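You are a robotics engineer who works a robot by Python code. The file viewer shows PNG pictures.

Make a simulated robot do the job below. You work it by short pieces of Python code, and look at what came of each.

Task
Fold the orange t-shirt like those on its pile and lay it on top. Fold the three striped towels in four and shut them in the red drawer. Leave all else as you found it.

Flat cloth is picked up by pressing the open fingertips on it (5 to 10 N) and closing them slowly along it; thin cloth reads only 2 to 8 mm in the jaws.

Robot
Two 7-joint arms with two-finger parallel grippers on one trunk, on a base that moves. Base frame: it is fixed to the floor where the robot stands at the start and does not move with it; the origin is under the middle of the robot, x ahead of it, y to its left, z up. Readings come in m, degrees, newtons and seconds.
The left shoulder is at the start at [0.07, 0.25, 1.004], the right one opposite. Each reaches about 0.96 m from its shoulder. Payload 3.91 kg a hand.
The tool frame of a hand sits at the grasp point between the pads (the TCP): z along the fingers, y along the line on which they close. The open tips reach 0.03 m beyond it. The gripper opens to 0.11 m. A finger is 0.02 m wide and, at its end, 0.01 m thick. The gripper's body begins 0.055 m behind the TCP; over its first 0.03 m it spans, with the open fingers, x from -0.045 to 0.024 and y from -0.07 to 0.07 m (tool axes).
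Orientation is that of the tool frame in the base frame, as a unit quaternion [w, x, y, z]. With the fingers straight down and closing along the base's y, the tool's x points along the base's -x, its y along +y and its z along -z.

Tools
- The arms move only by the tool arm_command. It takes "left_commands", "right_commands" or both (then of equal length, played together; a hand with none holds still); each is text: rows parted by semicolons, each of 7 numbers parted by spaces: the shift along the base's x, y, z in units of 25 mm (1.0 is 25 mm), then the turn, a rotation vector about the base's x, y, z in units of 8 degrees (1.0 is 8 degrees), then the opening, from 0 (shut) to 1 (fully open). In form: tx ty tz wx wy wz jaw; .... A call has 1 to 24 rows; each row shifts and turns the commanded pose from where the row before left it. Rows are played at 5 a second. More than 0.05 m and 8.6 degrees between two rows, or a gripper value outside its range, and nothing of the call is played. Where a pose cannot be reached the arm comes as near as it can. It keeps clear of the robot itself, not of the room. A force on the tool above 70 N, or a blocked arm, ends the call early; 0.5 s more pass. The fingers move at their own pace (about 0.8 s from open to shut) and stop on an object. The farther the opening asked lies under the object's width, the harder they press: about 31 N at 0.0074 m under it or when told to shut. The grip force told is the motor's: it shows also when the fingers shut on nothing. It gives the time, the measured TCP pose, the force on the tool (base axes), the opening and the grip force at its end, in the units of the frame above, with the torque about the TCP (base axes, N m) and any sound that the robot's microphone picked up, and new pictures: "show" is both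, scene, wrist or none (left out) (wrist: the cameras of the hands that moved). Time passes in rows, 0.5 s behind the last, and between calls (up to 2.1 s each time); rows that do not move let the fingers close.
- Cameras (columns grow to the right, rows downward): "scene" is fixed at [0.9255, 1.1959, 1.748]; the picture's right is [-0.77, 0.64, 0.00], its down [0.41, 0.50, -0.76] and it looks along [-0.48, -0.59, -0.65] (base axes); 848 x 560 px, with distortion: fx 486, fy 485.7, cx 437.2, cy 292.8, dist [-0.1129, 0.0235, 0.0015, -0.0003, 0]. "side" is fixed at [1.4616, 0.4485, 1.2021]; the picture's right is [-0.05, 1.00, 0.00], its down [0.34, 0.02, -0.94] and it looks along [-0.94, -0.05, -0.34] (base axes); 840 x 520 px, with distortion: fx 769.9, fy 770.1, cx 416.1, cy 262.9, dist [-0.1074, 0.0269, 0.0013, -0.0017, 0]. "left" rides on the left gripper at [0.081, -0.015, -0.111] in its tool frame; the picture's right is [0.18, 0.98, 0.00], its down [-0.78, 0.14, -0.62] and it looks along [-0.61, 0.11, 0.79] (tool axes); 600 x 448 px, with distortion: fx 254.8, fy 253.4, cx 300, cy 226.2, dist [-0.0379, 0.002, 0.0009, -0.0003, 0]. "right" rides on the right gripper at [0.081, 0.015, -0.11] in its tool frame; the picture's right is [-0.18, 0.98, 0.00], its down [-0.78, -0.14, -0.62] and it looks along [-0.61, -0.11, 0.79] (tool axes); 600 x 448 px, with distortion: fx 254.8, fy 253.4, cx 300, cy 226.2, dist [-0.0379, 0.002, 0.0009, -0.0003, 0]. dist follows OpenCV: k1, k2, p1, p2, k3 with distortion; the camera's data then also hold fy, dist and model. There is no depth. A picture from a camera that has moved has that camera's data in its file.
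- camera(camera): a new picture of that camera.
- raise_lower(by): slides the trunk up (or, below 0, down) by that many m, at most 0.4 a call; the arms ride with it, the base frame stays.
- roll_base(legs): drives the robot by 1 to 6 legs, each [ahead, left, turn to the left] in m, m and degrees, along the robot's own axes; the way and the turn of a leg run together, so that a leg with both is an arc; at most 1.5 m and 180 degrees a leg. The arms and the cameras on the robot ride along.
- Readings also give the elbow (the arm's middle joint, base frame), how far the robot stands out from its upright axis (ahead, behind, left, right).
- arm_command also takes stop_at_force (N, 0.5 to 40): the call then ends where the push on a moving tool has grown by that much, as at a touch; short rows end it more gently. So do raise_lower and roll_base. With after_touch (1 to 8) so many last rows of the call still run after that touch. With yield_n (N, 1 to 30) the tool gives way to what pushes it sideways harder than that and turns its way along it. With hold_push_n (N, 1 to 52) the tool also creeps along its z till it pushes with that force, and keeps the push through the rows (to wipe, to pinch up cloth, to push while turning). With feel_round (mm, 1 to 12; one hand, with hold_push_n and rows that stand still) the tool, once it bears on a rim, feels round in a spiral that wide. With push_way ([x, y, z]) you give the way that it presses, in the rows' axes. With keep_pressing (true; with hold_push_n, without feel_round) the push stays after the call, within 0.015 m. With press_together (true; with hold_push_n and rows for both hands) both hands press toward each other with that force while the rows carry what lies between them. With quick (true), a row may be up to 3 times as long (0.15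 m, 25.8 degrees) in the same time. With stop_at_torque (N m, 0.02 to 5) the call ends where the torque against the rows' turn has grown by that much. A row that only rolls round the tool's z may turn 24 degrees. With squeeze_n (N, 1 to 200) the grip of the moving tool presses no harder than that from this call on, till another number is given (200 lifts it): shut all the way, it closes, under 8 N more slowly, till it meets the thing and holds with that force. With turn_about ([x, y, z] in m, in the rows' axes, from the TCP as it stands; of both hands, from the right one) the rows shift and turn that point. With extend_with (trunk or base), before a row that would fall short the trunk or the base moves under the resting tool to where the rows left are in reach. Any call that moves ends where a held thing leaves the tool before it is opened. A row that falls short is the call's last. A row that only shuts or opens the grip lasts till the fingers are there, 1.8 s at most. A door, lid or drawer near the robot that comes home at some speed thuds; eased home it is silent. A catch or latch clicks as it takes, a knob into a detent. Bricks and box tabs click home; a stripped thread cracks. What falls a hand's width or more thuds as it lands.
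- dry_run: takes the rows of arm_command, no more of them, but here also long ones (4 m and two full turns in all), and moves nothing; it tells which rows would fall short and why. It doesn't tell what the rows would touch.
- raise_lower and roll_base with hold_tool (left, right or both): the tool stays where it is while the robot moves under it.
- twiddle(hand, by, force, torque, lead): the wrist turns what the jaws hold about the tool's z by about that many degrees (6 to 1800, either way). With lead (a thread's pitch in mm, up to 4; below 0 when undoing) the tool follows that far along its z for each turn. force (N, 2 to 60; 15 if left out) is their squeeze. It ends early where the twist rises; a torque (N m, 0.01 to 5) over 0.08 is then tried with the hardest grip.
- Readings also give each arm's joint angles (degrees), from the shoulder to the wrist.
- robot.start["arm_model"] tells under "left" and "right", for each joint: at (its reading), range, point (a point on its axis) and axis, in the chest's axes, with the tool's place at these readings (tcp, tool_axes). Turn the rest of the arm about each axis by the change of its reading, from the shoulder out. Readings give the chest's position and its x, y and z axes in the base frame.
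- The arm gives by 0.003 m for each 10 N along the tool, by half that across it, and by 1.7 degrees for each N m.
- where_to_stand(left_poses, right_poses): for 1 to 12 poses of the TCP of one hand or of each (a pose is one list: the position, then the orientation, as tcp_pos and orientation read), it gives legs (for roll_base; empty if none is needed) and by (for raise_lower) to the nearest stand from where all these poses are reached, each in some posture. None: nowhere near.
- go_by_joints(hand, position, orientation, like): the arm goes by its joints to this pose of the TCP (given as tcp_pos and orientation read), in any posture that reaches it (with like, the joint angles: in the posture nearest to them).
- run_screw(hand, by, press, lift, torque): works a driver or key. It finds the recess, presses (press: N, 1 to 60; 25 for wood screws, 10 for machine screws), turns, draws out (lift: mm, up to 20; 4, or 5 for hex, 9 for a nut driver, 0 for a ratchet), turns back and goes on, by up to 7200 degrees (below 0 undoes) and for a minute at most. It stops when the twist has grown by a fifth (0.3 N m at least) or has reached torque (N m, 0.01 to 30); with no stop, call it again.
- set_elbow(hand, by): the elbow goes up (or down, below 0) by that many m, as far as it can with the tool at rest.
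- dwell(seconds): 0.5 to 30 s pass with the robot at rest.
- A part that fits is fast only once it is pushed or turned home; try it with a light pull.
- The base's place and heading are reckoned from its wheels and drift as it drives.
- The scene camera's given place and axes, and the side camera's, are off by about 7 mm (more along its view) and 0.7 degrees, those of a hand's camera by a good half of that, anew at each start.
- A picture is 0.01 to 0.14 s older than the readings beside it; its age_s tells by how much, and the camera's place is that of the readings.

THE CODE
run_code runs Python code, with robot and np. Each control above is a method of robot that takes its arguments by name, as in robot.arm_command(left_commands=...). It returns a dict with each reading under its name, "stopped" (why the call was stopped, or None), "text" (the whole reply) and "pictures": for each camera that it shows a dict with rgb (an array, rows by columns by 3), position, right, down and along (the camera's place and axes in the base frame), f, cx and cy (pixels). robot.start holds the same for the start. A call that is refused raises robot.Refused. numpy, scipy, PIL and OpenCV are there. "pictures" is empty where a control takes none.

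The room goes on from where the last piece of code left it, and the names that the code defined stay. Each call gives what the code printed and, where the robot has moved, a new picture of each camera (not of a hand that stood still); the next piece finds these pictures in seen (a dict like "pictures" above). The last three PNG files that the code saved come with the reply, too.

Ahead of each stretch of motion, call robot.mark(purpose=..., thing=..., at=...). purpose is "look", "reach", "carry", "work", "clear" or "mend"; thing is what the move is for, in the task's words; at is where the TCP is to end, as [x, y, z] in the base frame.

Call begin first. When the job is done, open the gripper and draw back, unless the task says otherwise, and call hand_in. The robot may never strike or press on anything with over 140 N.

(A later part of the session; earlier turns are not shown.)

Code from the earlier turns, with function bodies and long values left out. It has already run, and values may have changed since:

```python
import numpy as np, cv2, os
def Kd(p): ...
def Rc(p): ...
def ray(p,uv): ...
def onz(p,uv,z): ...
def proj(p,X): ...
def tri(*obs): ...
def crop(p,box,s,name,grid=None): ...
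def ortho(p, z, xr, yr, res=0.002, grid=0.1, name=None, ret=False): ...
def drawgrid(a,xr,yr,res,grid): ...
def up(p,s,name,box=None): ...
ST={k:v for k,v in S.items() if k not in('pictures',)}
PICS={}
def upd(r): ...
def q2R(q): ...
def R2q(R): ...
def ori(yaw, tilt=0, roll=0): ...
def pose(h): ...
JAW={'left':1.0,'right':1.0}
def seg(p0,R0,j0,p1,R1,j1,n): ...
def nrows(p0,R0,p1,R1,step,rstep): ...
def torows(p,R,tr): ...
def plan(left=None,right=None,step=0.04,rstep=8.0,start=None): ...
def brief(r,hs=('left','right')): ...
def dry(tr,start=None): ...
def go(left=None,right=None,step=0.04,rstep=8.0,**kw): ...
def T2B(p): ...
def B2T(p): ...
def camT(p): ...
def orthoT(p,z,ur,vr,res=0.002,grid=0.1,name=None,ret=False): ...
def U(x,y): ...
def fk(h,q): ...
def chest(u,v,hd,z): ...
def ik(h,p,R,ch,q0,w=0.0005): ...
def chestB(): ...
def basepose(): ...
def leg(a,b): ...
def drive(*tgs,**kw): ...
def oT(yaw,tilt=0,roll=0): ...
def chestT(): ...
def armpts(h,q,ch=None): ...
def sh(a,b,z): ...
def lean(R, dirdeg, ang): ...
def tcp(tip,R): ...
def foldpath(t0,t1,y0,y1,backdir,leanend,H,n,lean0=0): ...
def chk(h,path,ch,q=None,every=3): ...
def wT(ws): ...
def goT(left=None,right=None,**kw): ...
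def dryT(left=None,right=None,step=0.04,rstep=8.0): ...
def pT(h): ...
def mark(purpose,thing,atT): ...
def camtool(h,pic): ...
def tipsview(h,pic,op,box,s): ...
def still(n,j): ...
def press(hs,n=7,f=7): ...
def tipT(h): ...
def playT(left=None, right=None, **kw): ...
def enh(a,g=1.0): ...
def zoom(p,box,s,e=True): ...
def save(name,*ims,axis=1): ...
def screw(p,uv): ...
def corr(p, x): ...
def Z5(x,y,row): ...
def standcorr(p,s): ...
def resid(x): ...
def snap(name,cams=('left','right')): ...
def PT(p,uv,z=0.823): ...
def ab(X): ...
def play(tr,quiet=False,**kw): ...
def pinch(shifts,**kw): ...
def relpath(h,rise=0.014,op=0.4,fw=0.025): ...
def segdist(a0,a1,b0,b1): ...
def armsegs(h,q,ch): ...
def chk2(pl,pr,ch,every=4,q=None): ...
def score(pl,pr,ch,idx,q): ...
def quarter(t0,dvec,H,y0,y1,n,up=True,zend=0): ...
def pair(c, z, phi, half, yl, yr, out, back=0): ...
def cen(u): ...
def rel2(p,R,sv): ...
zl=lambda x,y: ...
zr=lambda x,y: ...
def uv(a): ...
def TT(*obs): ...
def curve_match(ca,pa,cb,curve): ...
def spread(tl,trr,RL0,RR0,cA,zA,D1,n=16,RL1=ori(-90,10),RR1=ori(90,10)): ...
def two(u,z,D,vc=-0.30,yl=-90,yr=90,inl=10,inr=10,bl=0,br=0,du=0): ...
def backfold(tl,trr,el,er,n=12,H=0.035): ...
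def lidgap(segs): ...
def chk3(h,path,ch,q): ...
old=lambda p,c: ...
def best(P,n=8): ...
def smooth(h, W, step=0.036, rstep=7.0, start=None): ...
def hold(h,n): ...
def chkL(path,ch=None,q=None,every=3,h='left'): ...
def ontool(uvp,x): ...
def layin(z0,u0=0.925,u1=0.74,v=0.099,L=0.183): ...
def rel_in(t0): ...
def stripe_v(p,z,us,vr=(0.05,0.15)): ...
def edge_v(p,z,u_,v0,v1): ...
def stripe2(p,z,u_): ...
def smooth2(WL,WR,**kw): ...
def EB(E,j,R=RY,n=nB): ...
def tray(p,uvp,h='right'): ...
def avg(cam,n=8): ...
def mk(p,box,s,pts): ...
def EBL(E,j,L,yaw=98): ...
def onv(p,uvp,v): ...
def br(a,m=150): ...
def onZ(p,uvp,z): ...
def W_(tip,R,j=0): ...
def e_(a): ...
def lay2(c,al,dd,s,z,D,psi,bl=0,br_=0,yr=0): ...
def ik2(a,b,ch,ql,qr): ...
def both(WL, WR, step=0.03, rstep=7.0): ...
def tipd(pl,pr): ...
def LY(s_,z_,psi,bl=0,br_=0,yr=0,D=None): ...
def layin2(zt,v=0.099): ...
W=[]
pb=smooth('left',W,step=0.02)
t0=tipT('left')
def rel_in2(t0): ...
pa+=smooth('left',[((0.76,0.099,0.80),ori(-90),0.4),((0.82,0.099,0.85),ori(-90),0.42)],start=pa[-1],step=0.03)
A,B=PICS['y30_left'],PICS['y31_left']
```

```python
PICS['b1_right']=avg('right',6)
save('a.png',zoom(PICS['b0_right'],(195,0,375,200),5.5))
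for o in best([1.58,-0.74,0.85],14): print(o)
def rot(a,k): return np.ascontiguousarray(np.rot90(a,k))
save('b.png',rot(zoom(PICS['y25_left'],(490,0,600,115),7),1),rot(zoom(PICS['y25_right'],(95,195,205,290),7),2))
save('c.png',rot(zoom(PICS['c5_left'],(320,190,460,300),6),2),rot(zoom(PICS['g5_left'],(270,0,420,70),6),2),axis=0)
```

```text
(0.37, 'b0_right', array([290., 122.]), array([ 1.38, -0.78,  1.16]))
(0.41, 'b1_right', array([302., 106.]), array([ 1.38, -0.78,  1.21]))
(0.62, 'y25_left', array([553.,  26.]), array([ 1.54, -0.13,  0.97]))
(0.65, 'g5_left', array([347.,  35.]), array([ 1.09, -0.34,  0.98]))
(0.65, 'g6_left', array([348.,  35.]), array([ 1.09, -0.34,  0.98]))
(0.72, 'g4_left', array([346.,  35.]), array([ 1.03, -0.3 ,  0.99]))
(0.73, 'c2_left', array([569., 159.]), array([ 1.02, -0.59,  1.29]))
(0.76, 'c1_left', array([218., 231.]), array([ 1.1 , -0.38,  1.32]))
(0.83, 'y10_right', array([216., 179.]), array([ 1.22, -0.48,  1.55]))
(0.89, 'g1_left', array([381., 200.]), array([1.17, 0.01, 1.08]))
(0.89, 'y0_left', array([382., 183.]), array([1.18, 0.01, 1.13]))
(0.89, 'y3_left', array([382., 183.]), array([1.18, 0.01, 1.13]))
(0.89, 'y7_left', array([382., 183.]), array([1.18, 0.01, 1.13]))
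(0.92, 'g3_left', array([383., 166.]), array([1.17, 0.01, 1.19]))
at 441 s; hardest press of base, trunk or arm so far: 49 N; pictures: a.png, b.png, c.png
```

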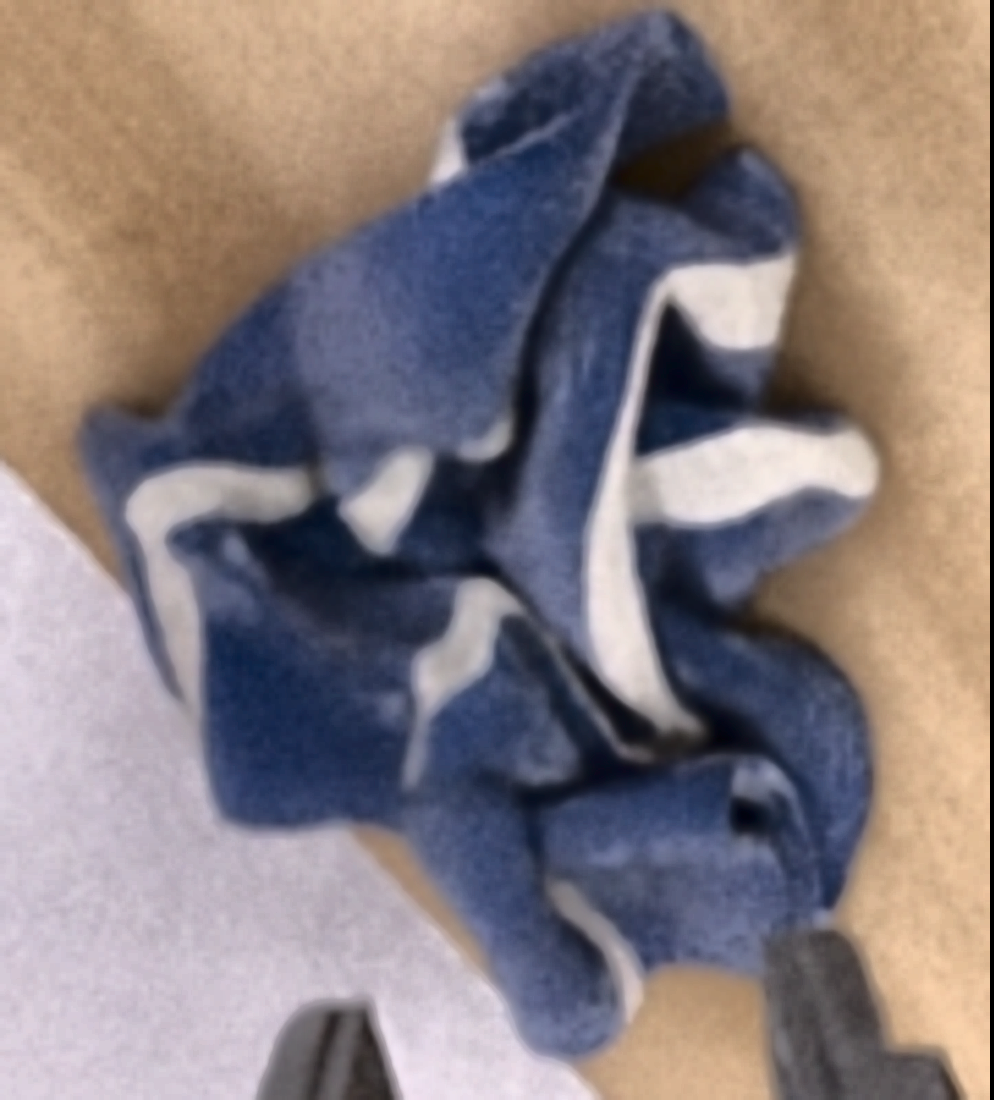

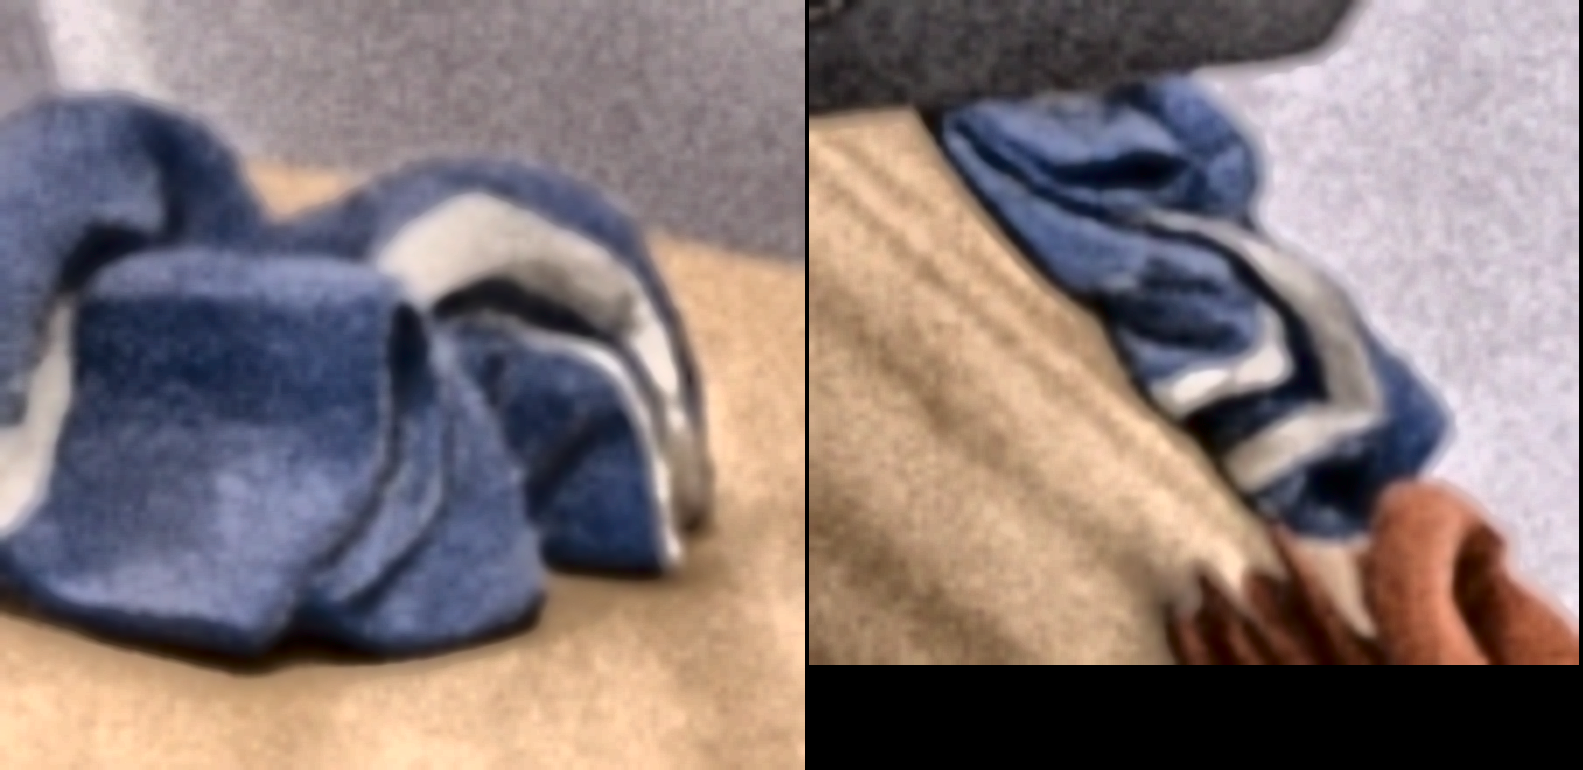

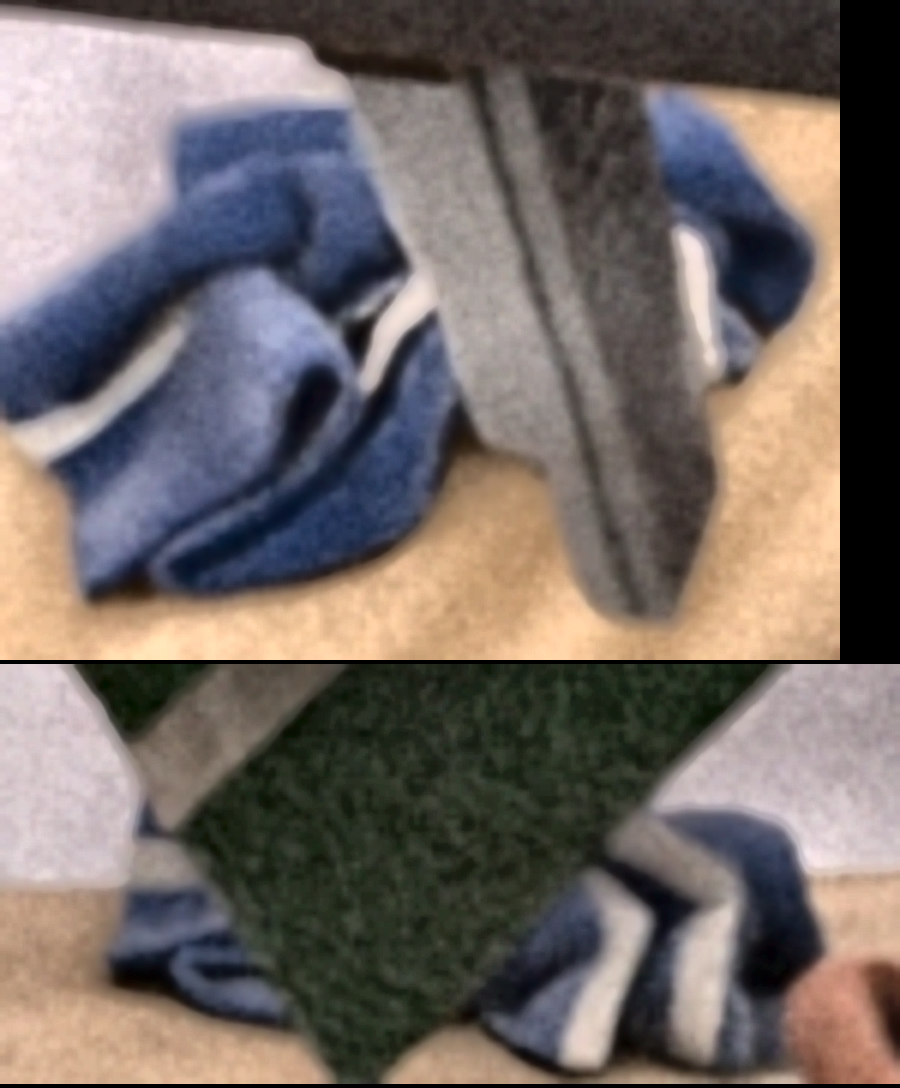

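```python
RB=ori(25,8)
WL=[((0.89,0.10,0.93),ori(-90,5),0.5),((1.06,0.03,1.05),ori(-88,22),0.6),((1.20,-0.12,1.235),ori(-85,45),0.6)]
p,R=pT('right')
WR=[(p+[0.02,0.02,0],lean(ori(52),-10,18),0.38),(p+[0.06,0.05,-0.005],lean(ori(38),0,13),0.36),((1.572,-0.645,1.11),RB,0.36)]
pl,pr=both(WL,WR,step=0.036); ql,qr=chk2(pl,pr,chestT(),every=4); chkL(pl,every=4)
d=dryT(left=pl,right=pr); print(d['text'][:300])
if 'short' not in d['text']:
    mark('reach','blue striped towel',(1.585,-0.635,0.86))
    r=playT(left=pl,right=pr)
    r=upd(robot.raise_lower(by=-0.16)); print(r['stopped'],pT('right')[0],pT('left')[0],r['chest position'])
    PICS['b2_right']=avg('right',4); PICS['b2_left']=avg('left',4)
    crop(PICS['b2_right'],(140,20,400,260),4.5,'a.png',grid=20)
    orthoT(PICS['b2_right'],0.828,(1.52,1.68),(-0.72,-0.57),0.00018,0.02,'b.png')
```

```text
0 L 0.0 0 [  17.   82. -115.  115.  -15.  -31.   16.] [0.9  0.28 1.39] R 0.0 0 [  89.   51. -114.   92.   69.  -54.   -7.] [ 1.14 -0.92  1.45] gap 0.39 ('upper', 'upper')
4 L 0.0 0 [ 15.  96. -94. 125.  32. -22. -28.] [0.88 0.29 1.48] R 0.0 0 [  88.   46. -111.   84.   77.  -57.   -2.] [ 1.17 -0.89  1.44] gap 0.39 ('upper', 'upper')
8 L 0.0 0 [ 25.  97. -81. 130.  79. -31. -59.] [0.87 0.29 1.49] R 0.0 0 [  86.   41. -108.   76.   83.  -59.    1.] [ 1.19 -0.86  1.43] gap 0.39 ('upper', 'upper')
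12 L 0.0 0 [ 35.  93. -70. 132. 100. -42. -62.] [0.89 0.29 1.47] R 0.0 0 [  85.   36. -106.   68.   89.  -61.    2.] [ 1.21 -0.83  1.42] gap 0.39 ('upper', 'upper')
16 L 0.0 0 [ 46.  83. -61. 133. 109. -48. -50.] [0.94 0.28 1.42] R 0.0 0 [  83.   31. -104.   59.   93.  -64.    3.] [ 1.23 -0.8   1.41] gap 0.39 ('upper', 'upper')
0 [0.84 0.1  0.88] 0.0 0 [  17.   82. -115.  115.  -15.  -31.   16.] [0.9  0.28 1.39] lid 0.113 gap 0.39 ('upper', 'upper')
4 [0.94 0.09 0.97] 0.0 0 [ 15.  96. -94. 125.  32. -22. -28.] [0.88 0.29 1.48] lid 0.144 gap 0.39 ('upper', 'upper')
8 [1.06 0.03 1.05] 0.0 0 [ 25.  97. -81. 130.  79. -31. -59.] [0.87 0.29 1.49] lid 0.213 gap 0.39 ('upper', 'upper')
12 [ 1.14 -0.03  1.14] 0.0 0 [ 35.  93. -70. 132. 100. -42. -62.] [0.89 0.29 1.47] lid 0.314 gap 0.39 ('upper', 'upper')
16 [ 1.2  -0.12  1.23] 0.0 0 [ 46.  83. -61. 133. 109. -48. -50.] [0.94 0.28 1.42] lid 0.404 gap 0.39 ('upper', 'upper')
every row is in reach
every row is in reach
t 446.0 chest z 1.4597 []
  left T=[ 1.2005 -0.12    1.2344] err=[ 0.0004  0.0001 -0.0006] 0.2deg F=[0.7, -0.4, -0.7] open=0.0665 elbowT=[0.94 0.28 1.43] q=[ 51.  84. -66. 134. 110. -47. -50.]
  right T=[ 1.5731 -0.6465  1.1095] err=[ 0.0013 -0.0013 -0.0005] 0.2deg F=[0.4, 0.0, 0.0] open=0.0398 elbowT=[ 1.23 -0.81  1.42] q=[  83.   32. -104.   60.   93.  -64.    4.]
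None [ 1.5723 -0.6467  0.9501] [ 1.2003 -0.1203  1.0752] [0.869, -0.1979, 1.2981]
at 448 s; hardest press of base, trunk or arm so far: 49 N; pictures: scene, right, left, side, a.png, b.png
```

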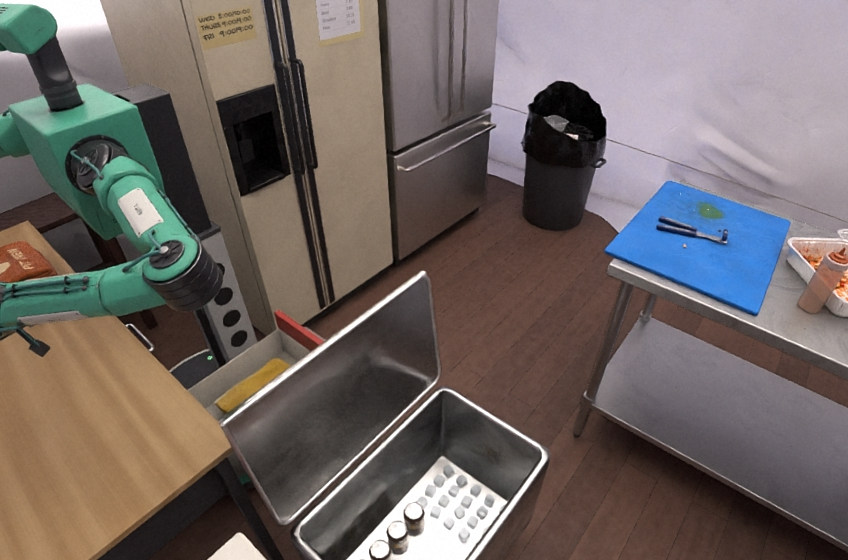

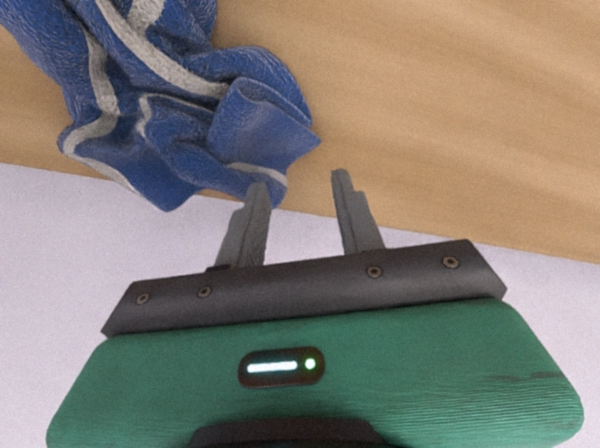

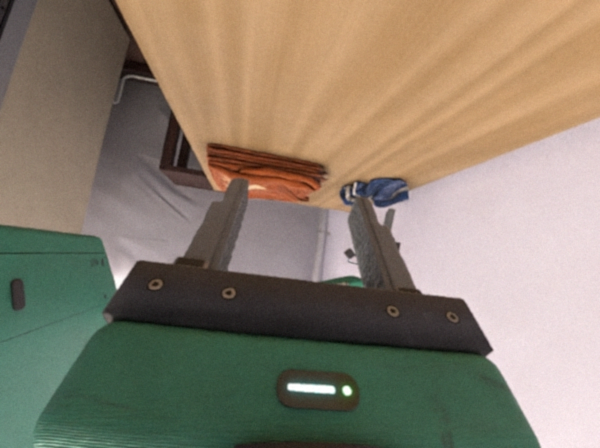

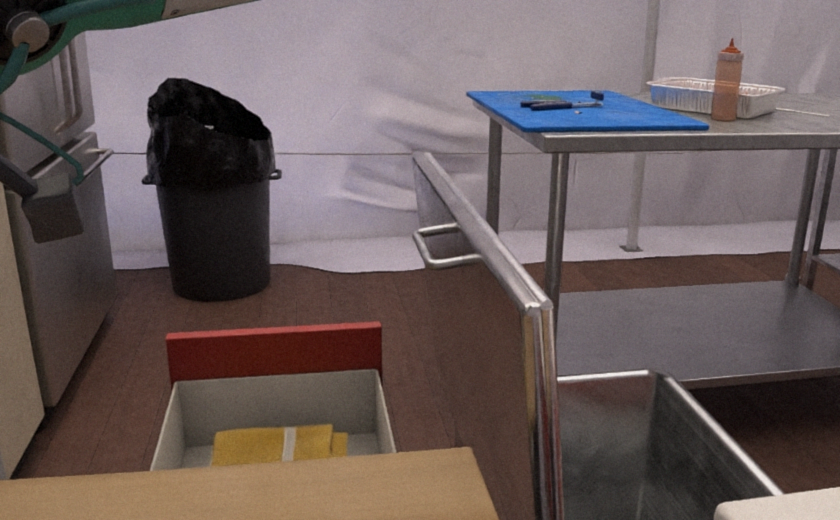

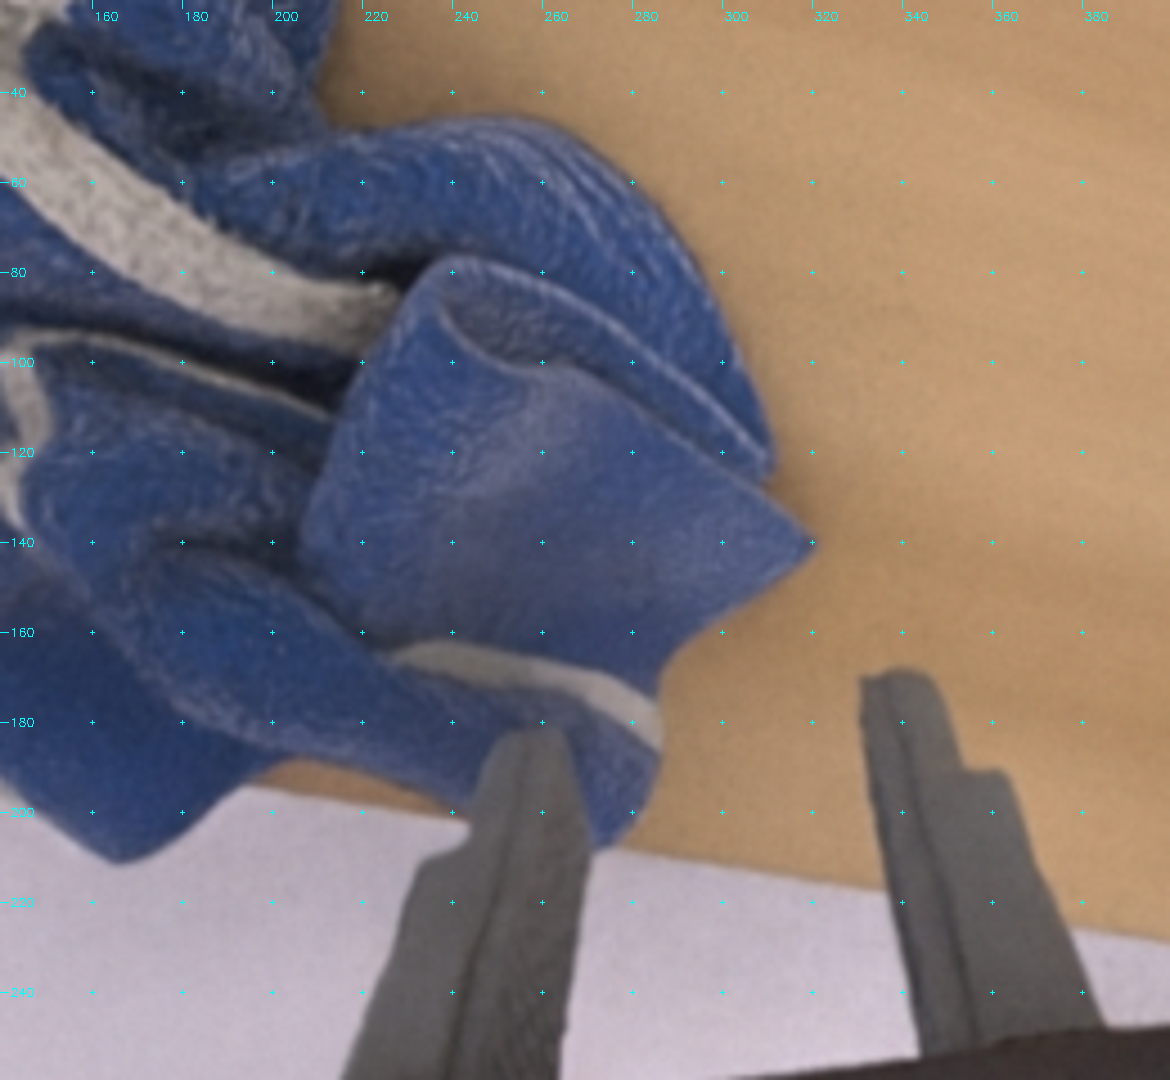

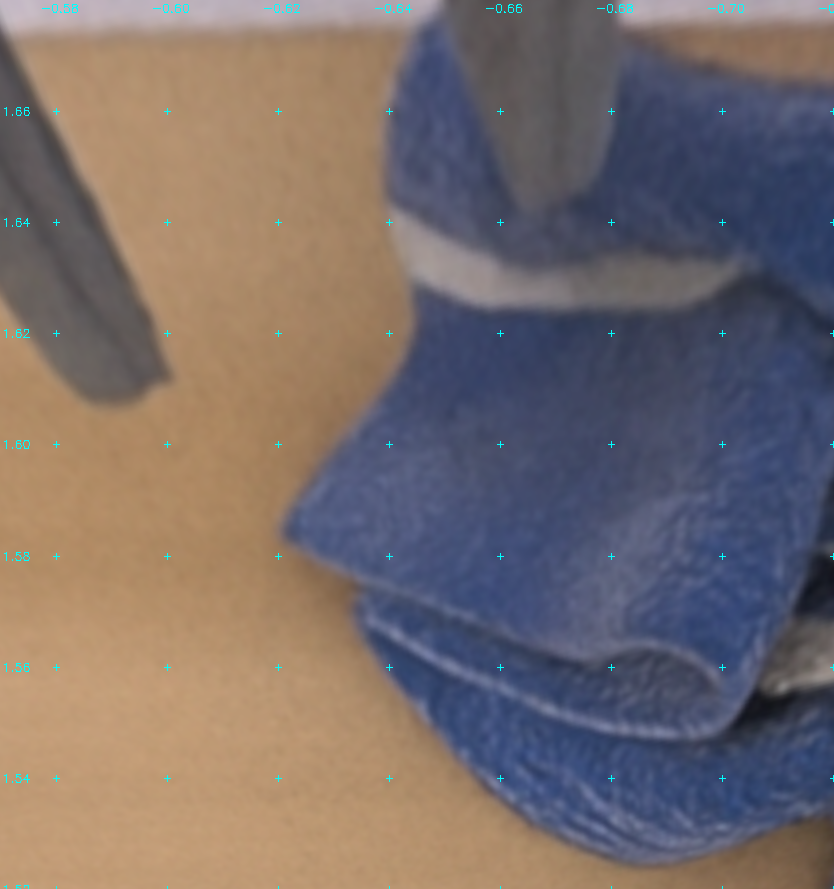

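```python
import inspect
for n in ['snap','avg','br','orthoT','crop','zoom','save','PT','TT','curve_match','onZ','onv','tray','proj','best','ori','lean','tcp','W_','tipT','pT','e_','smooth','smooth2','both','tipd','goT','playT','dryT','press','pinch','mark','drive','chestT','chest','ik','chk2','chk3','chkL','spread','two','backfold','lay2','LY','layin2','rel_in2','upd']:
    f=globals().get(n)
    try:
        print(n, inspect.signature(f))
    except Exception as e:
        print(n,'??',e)
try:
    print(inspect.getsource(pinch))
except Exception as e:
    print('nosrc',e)
print(pT('right'),pT('left'),JAW)
print(list(PICS.keys())[-10:])
```

```text
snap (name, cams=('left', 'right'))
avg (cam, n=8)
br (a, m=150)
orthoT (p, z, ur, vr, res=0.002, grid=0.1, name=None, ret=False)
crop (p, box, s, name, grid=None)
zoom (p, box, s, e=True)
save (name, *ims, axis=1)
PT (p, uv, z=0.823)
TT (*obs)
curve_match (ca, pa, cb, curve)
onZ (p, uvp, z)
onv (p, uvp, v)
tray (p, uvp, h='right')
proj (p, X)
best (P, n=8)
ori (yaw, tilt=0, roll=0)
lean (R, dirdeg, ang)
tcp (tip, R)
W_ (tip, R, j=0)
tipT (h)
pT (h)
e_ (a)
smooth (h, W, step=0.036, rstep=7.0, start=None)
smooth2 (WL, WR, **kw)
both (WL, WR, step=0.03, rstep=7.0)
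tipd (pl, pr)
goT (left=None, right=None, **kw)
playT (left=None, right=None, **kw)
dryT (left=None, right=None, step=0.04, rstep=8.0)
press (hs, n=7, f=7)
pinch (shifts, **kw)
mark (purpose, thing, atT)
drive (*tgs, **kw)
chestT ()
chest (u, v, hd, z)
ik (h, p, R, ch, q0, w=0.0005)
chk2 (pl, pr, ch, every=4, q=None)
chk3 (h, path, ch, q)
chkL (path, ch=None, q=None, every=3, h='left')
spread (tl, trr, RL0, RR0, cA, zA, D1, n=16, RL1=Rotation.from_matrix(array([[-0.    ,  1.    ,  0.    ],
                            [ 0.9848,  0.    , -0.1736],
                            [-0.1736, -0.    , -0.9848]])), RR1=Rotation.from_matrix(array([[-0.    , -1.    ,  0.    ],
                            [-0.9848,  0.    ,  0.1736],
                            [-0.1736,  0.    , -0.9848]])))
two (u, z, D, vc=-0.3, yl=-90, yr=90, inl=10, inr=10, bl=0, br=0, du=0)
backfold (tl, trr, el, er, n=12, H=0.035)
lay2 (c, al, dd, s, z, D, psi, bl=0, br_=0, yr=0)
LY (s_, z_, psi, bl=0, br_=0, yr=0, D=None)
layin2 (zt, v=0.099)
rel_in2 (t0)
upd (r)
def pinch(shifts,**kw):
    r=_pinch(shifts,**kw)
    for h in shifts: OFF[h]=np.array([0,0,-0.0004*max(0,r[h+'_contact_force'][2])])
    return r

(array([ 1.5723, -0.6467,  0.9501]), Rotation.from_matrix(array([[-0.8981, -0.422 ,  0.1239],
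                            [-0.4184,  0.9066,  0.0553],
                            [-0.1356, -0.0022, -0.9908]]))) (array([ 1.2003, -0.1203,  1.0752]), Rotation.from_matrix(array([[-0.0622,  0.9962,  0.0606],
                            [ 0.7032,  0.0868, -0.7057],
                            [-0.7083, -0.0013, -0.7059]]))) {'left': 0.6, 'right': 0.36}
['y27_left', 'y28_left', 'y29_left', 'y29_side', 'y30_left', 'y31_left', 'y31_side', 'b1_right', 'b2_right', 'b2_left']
at 448 s; hardest press of base, trunk or arm so far: 49 N; pictures: none, as the robot has not moved
```

```python
snap('b3',('right','left','scene','side'))
p=PICS['b3_right']
crop(p,(0,0,600,448),2,'a.png',grid=50)
orthoT(p,0.828,(1.50,1.68),(-0.74,-0.58),res=0.0002,grid=0.02,name='b.png')
save('c.png',PICS['b3_scene']['rgb'])
print(p['position'],B2T(p['position']))
```

```text
[ 1.584  -0.3749  1.0486] [ 1.4822 -0.6729  1.0486]
at 448 s; hardest press of base, trunk or arm so far: 49 N; pictures: a.png, b.png, c.png
```

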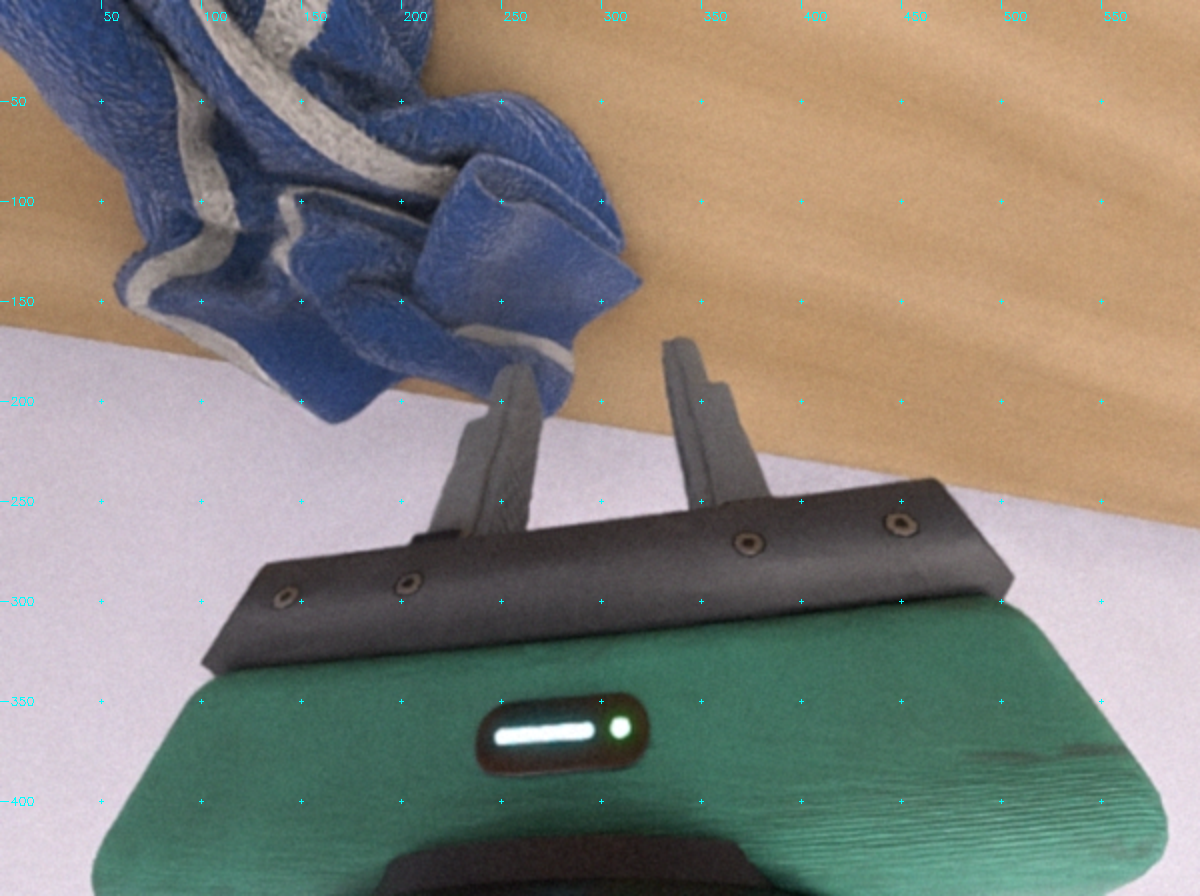

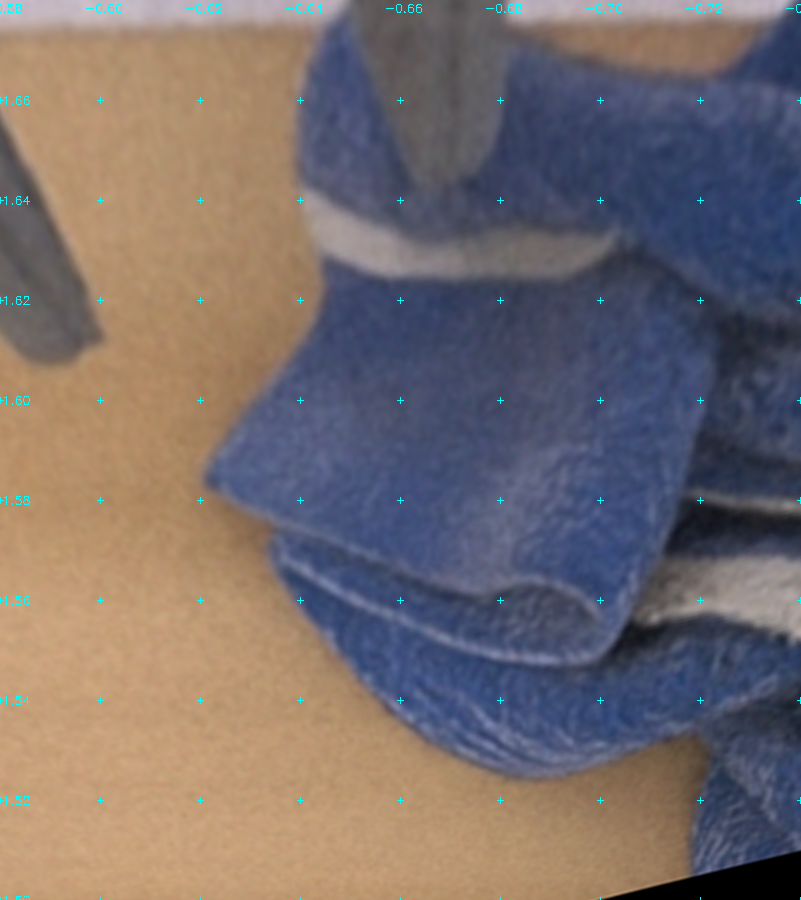

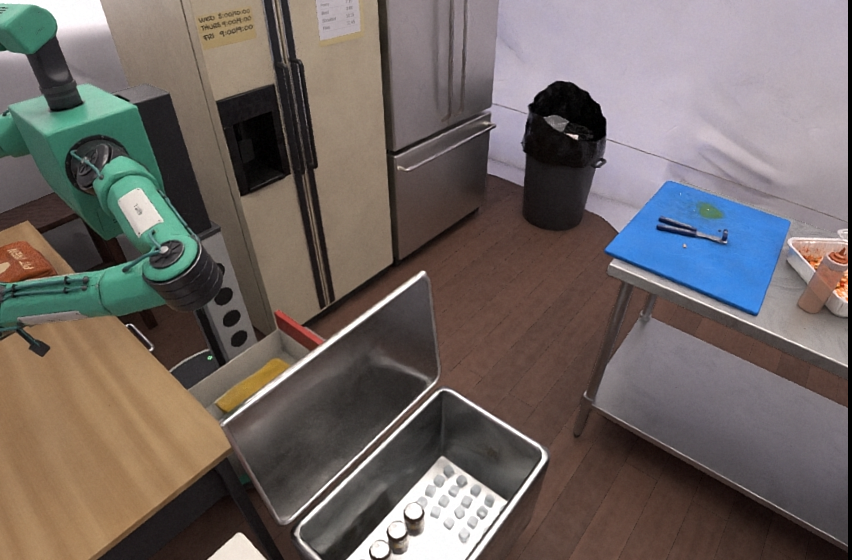

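```python
p1=PICS['b1_right']; p2=PICS['b3_right']
K0=T2B(np.array([1.583,-0.621,0.828]))
print(proj(p1,K0),proj(p2,K0),B2T(p1['position']))
a=np.round(proj(p1,K0)).astype(int).ravel()
crop(p1,(a[0]-70,max(0,a[1]-60),a[0]+50,a[1]+50),7,'a.png',grid=10)
crop(p2,(230,70,350,180),7,'b.png',grid=10)
print(ST['right_joint angles'],chestT())
```

```text
[348.0246 159.4907] [320.7069 139.83  ] [ 1.3801 -0.7832  1.2072]
[83.9, 31.6, -104.9, 60.4, 93.8, -63.7, 3.6] (array([ 0.8146, -0.3615,  1.2981]), array([[ 1.    ,  0.0054,  0.0033],
       [-0.0054,  1.    ,  0.0006],
       [-0.0033, -0.0006,  1.    ]]))
at 448 s; hardest press of base, trunk or arm so far: 49 N; pictures: a.png, b.png
```

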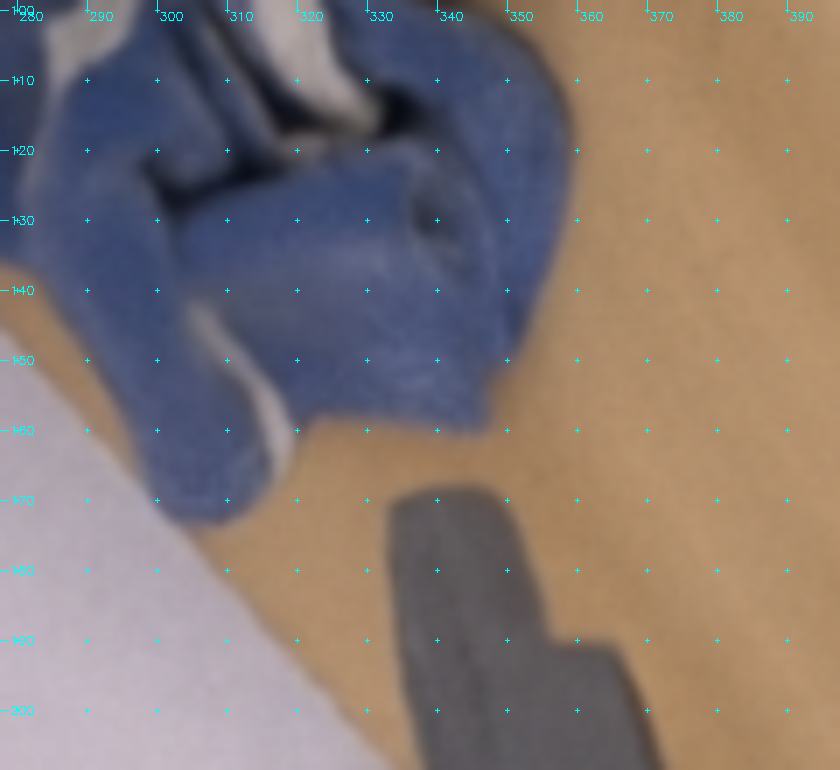

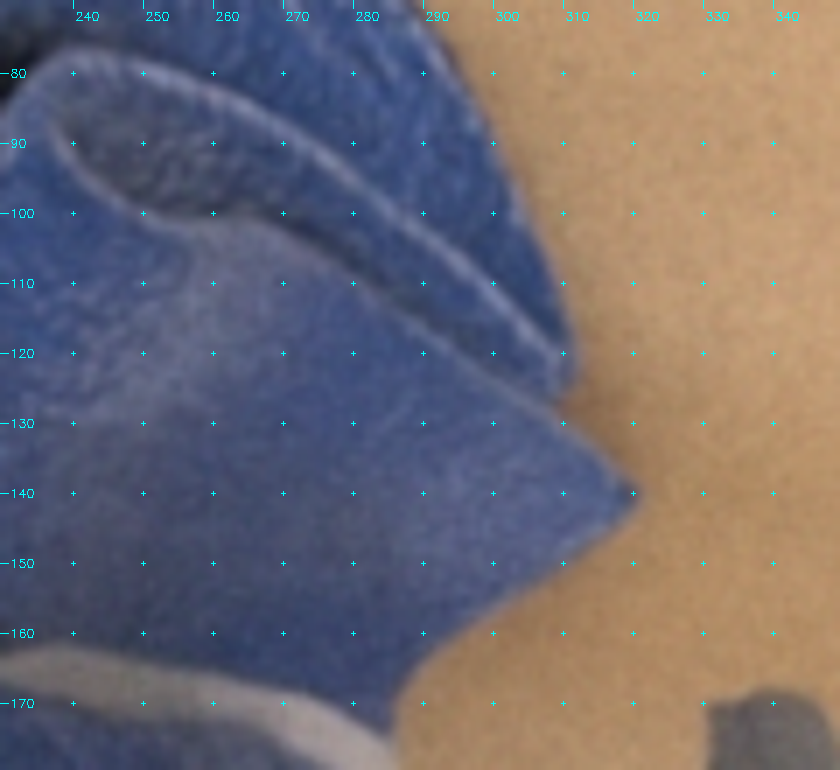

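```python
print(TT((p1,(347,160.3)),(p2,(321,140))))
print(TT((p1,(351,149)),(p2,(311,121))))
print(TT((p1,(339,119)),(p2,(238,78))))
for z in (0.82,0.83,0.84,0.85): print(z,PT(p1,(347,160.3),z),PT(p2,(321,140),z))
ch=chest(0.807,-0.365,-0.2,1.40)
qr=np.array(ST['right_joint angles'])
path=[(np.array([1.55,-0.62,1.10]),ori(10,8),0),(np.array([1.42,-0.56,1.30]),ori(-10,8),0),(np.array([1.26,-0.50,1.40]),ori(-30,8),0),(np.array([1.26,-0.50,1.40]),ori(-60,0),0),(np.array([1.26,-0.50,1.40]),ori(-90,-10),0),
 W_([1.25,-0.48,1.10],ori(-90,-10)),W_([1.45,-0.48,0.95],ori(-90,-10)),W_([1.28,-0.48,0.84],lean(ori(-90,-4),0,40))]
q=chk3('right',path,ch,qr)
```

```text
(array([ 1.5822, -0.622 ,  0.832 ]), [0.001, 0.001])
(array([ 1.5693, -0.6341,  0.8246]), [0.0003, 0.0003])
(array([ 1.5399, -0.6959,  0.8594]), [0.0002, 0.0002])
0.82 [ 1.5898 -0.617   0.82  ] [ 1.5867 -0.6188  0.82  ]
0.83 [ 1.5844 -0.6213  0.83  ] [ 1.5822 -0.6212  0.83  ]
0.84 [ 1.579  -0.6256  0.84  ] [ 1.5776 -0.6235  0.84  ]
0.85 [ 1.5736 -0.6299  0.85  ] [ 1.573  -0.6259  0.85  ]
  [ 1.55 -0.62  1.1 ] 0.0 0 [  89.   33. -106.   69.   91.  -67.   27.] [ 1.22 -0.82  1.39] lid 0.965
  [ 1.42 -0.56  1.3 ] 0.0 0 [ 109.   40. -103.  100.   97.  -84.   68.] [ 1.18 -0.86  1.5 ] lid 0.965
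  [ 1.26 -0.5   1.4 ] 0.0 0 [125.  38. -99. 119. 113. -91. 108.] [ 1.14 -0.85  1.59] lid 0.936
  [ 1.26 -0.5   1.4 ] 0.0 0 [ 127.   39. -103.  116.  120.  -88.  133.] [ 1.14 -0.85  1.59] lid 0.933
  [ 1.26 -0.5   1.4 ] 0.0 0 [ 129.   43. -105.  118.  123.  -79.  160.] [ 1.12 -0.87  1.59] lid 0.939
  [ 1.25 -0.49  1.13] 0.0 0 [ 77.  44. -90. 125.  79. -78. 170.] [ 1.17 -0.88  1.33] lid 0.816
  [ 1.45 -0.49  0.98] 0.0 0 [ 68.  28. -91.  77.  80. -67. 139.] [ 1.21 -0.79  1.27] lid 0.859
  [ 1.26 -0.48  0.86] 0.0 0 [ 21.  36. -74. 108.  -9. -65. 170.] [ 1.   -0.83  1.09] lid 0.726
at 448 s; hardest press of base, trunk or arm so far: 49 N; pictures: none, as the robot has not moved
```

```python
def rel_rows(P,j0=None):
    rows=[]
    for a,b in zip(P[:-1],P[1:]):
        d=T2B(b[0])-T2B(a[0]); rv=(b[1]*a[1].inv()).as_rotvec(); w=np.degrees(T2B(rv)-T2B(np.zeros(3)))/8
        d=d/0.025
        rows.append(f'{d[0]:.4f} {d[1]:.4f} {d[2]:.4f} {w[0]:.4f} {w[1]:.4f} {w[2]:.4f} {b[2]:.4f}')
    return '; '.join(rows)
print(T2B(np.zeros(3)),T2B(np.array([1.,0,0])))
Kb=np.array([1.583,-0.6212]); db=e_(-72); wb=0.032; jb=wb/0.11
Cb=Kb+0.005*db+0.002*e_(18)
def PO(C,z,ln,w=wb,j=None):
    R=lean(ori(18,3),-72,ln); return (np.r_[C,z]-R.apply([0,w/2+0.01,0.03]),R,w/0.11 if j is None else j)
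W=[PO(Cb,0.865,20),PO(Cb,0.831,22)]
path=smooth('right',W,step=0.016,rstep=6)
d=dryT(None,path+[PO(Cb+0.045*e_(100),0.822,22),PO(Cb+0.045*e_(100),0.822,0)]); print(d['text'][:300])
if 'short' not in d['text']:
    mark('reach','blue striped towel',W[-1][0])
    r=playT(None,path)
    snap('b4',('right',))
    crop(PICS['b4_right'],(180,60,420,260),4,'a.png',grid=20)
    print(pT('right')[0],W[-1][0],ST['right_contact_force'])
```

```text
[0. 0. 0.] [0.9813 0.1925 0.    ]
every row is in reach
every row is in reach
t 450.2 chest z 1.2993 []
  right T=[ 1.5889 -0.6379  0.8682] err=[-0.0001  0.0001 -0.0003] 0.4deg F=[0.0, 0.2, -0.1] open=0.0337 elbowT=[ 1.26 -0.72  1.22] q=[  79.   17. -116.   48.   78.  -64.   22.]
[ 1.5889 -0.6379  0.8682] [ 1.5889 -0.6381  0.8685] [0.0, 0.2, -0.1]
at 450 s; hardest press of base, trunk or arm so far: 49 N; pictures: scene, right, side, a.png
```

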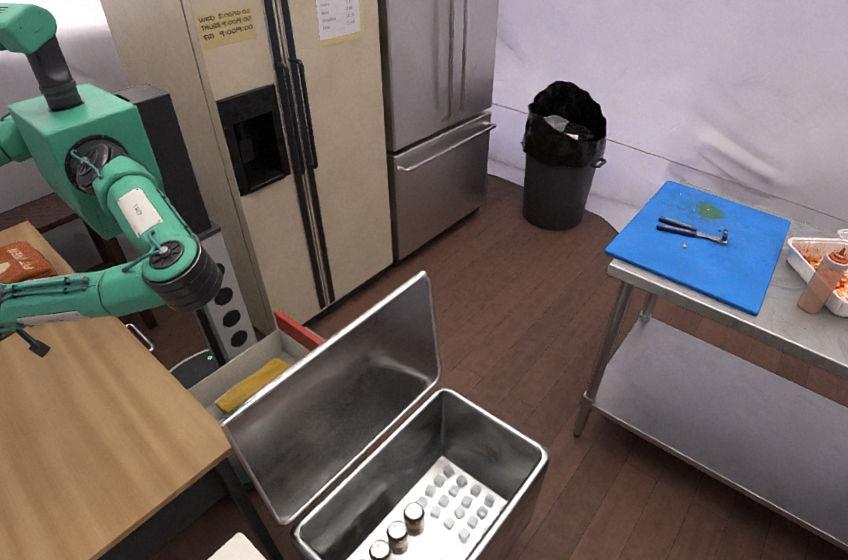

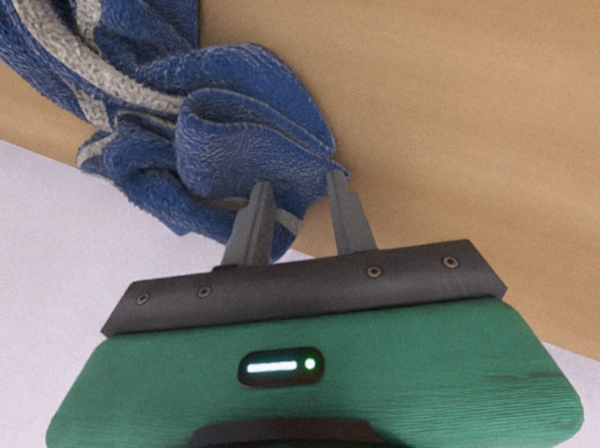

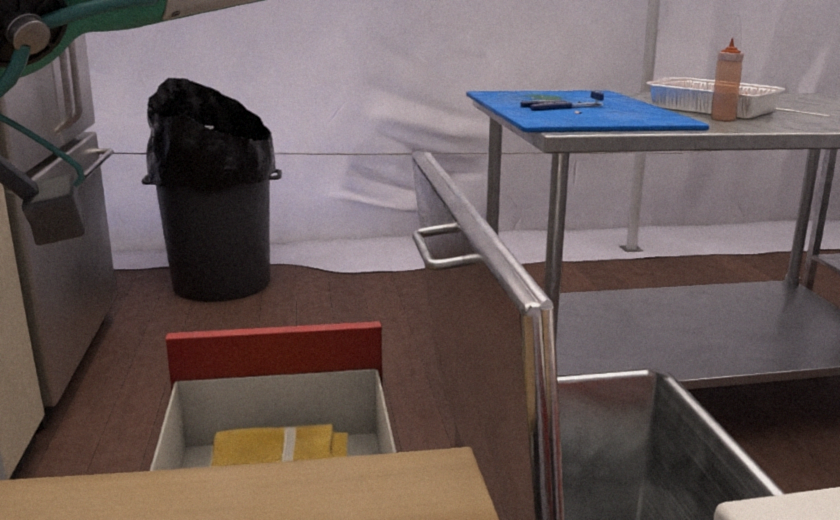

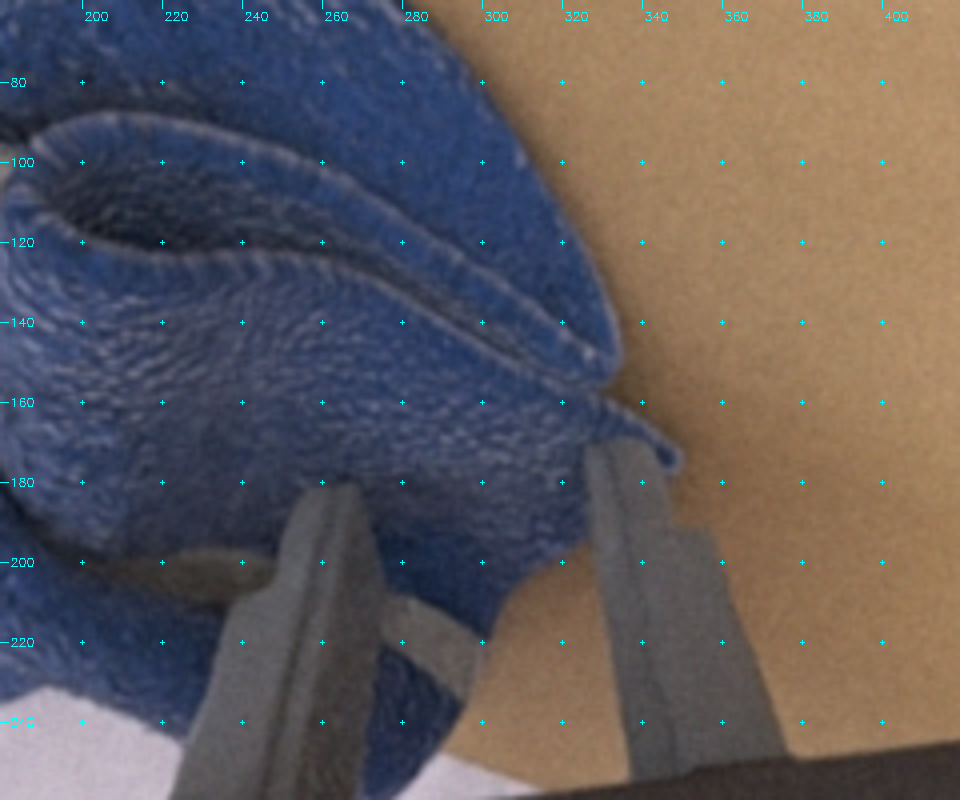

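```python
P=[PO(Cb,0.822,22)]*5+[PO(Cb+s*e_(102),0.822,22) for s in (0.004,0.011,0.020,0.029,0.037,0.043,0.046)]
mark('work','blue striped towel',P[-1][0])
r=upd(robot.arm_command(right_commands=rel_rows(P),hold_push_n=6,keep_pressing=True)); brief(r,('right',))
print(pT('right')[0],P[-1][0],r['stopped'])
snap('b5',('right',))
crop(PICS['b5_right'],(120,40,420,260),3.5,'a.png',grid=20)
```

```text
t=452.7 stopped=None
  right: p=[1.6697, -0.2837, 0.8613] F=[1.6, -3.7, 13.4] open=0.0316 grip=0.1 elbow=[1.3711, -0.438, 1.21] q=[78.0, 13.9, -115.0, 46.4, 76.9, -66.1, 24.2]
[ 1.5838 -0.5998  0.8613] [ 1.5794 -0.5931  0.8595] None
at 453 s; hardest press of base, trunk or arm so far: 49 N; pictures: scene, right, side, a.png
```

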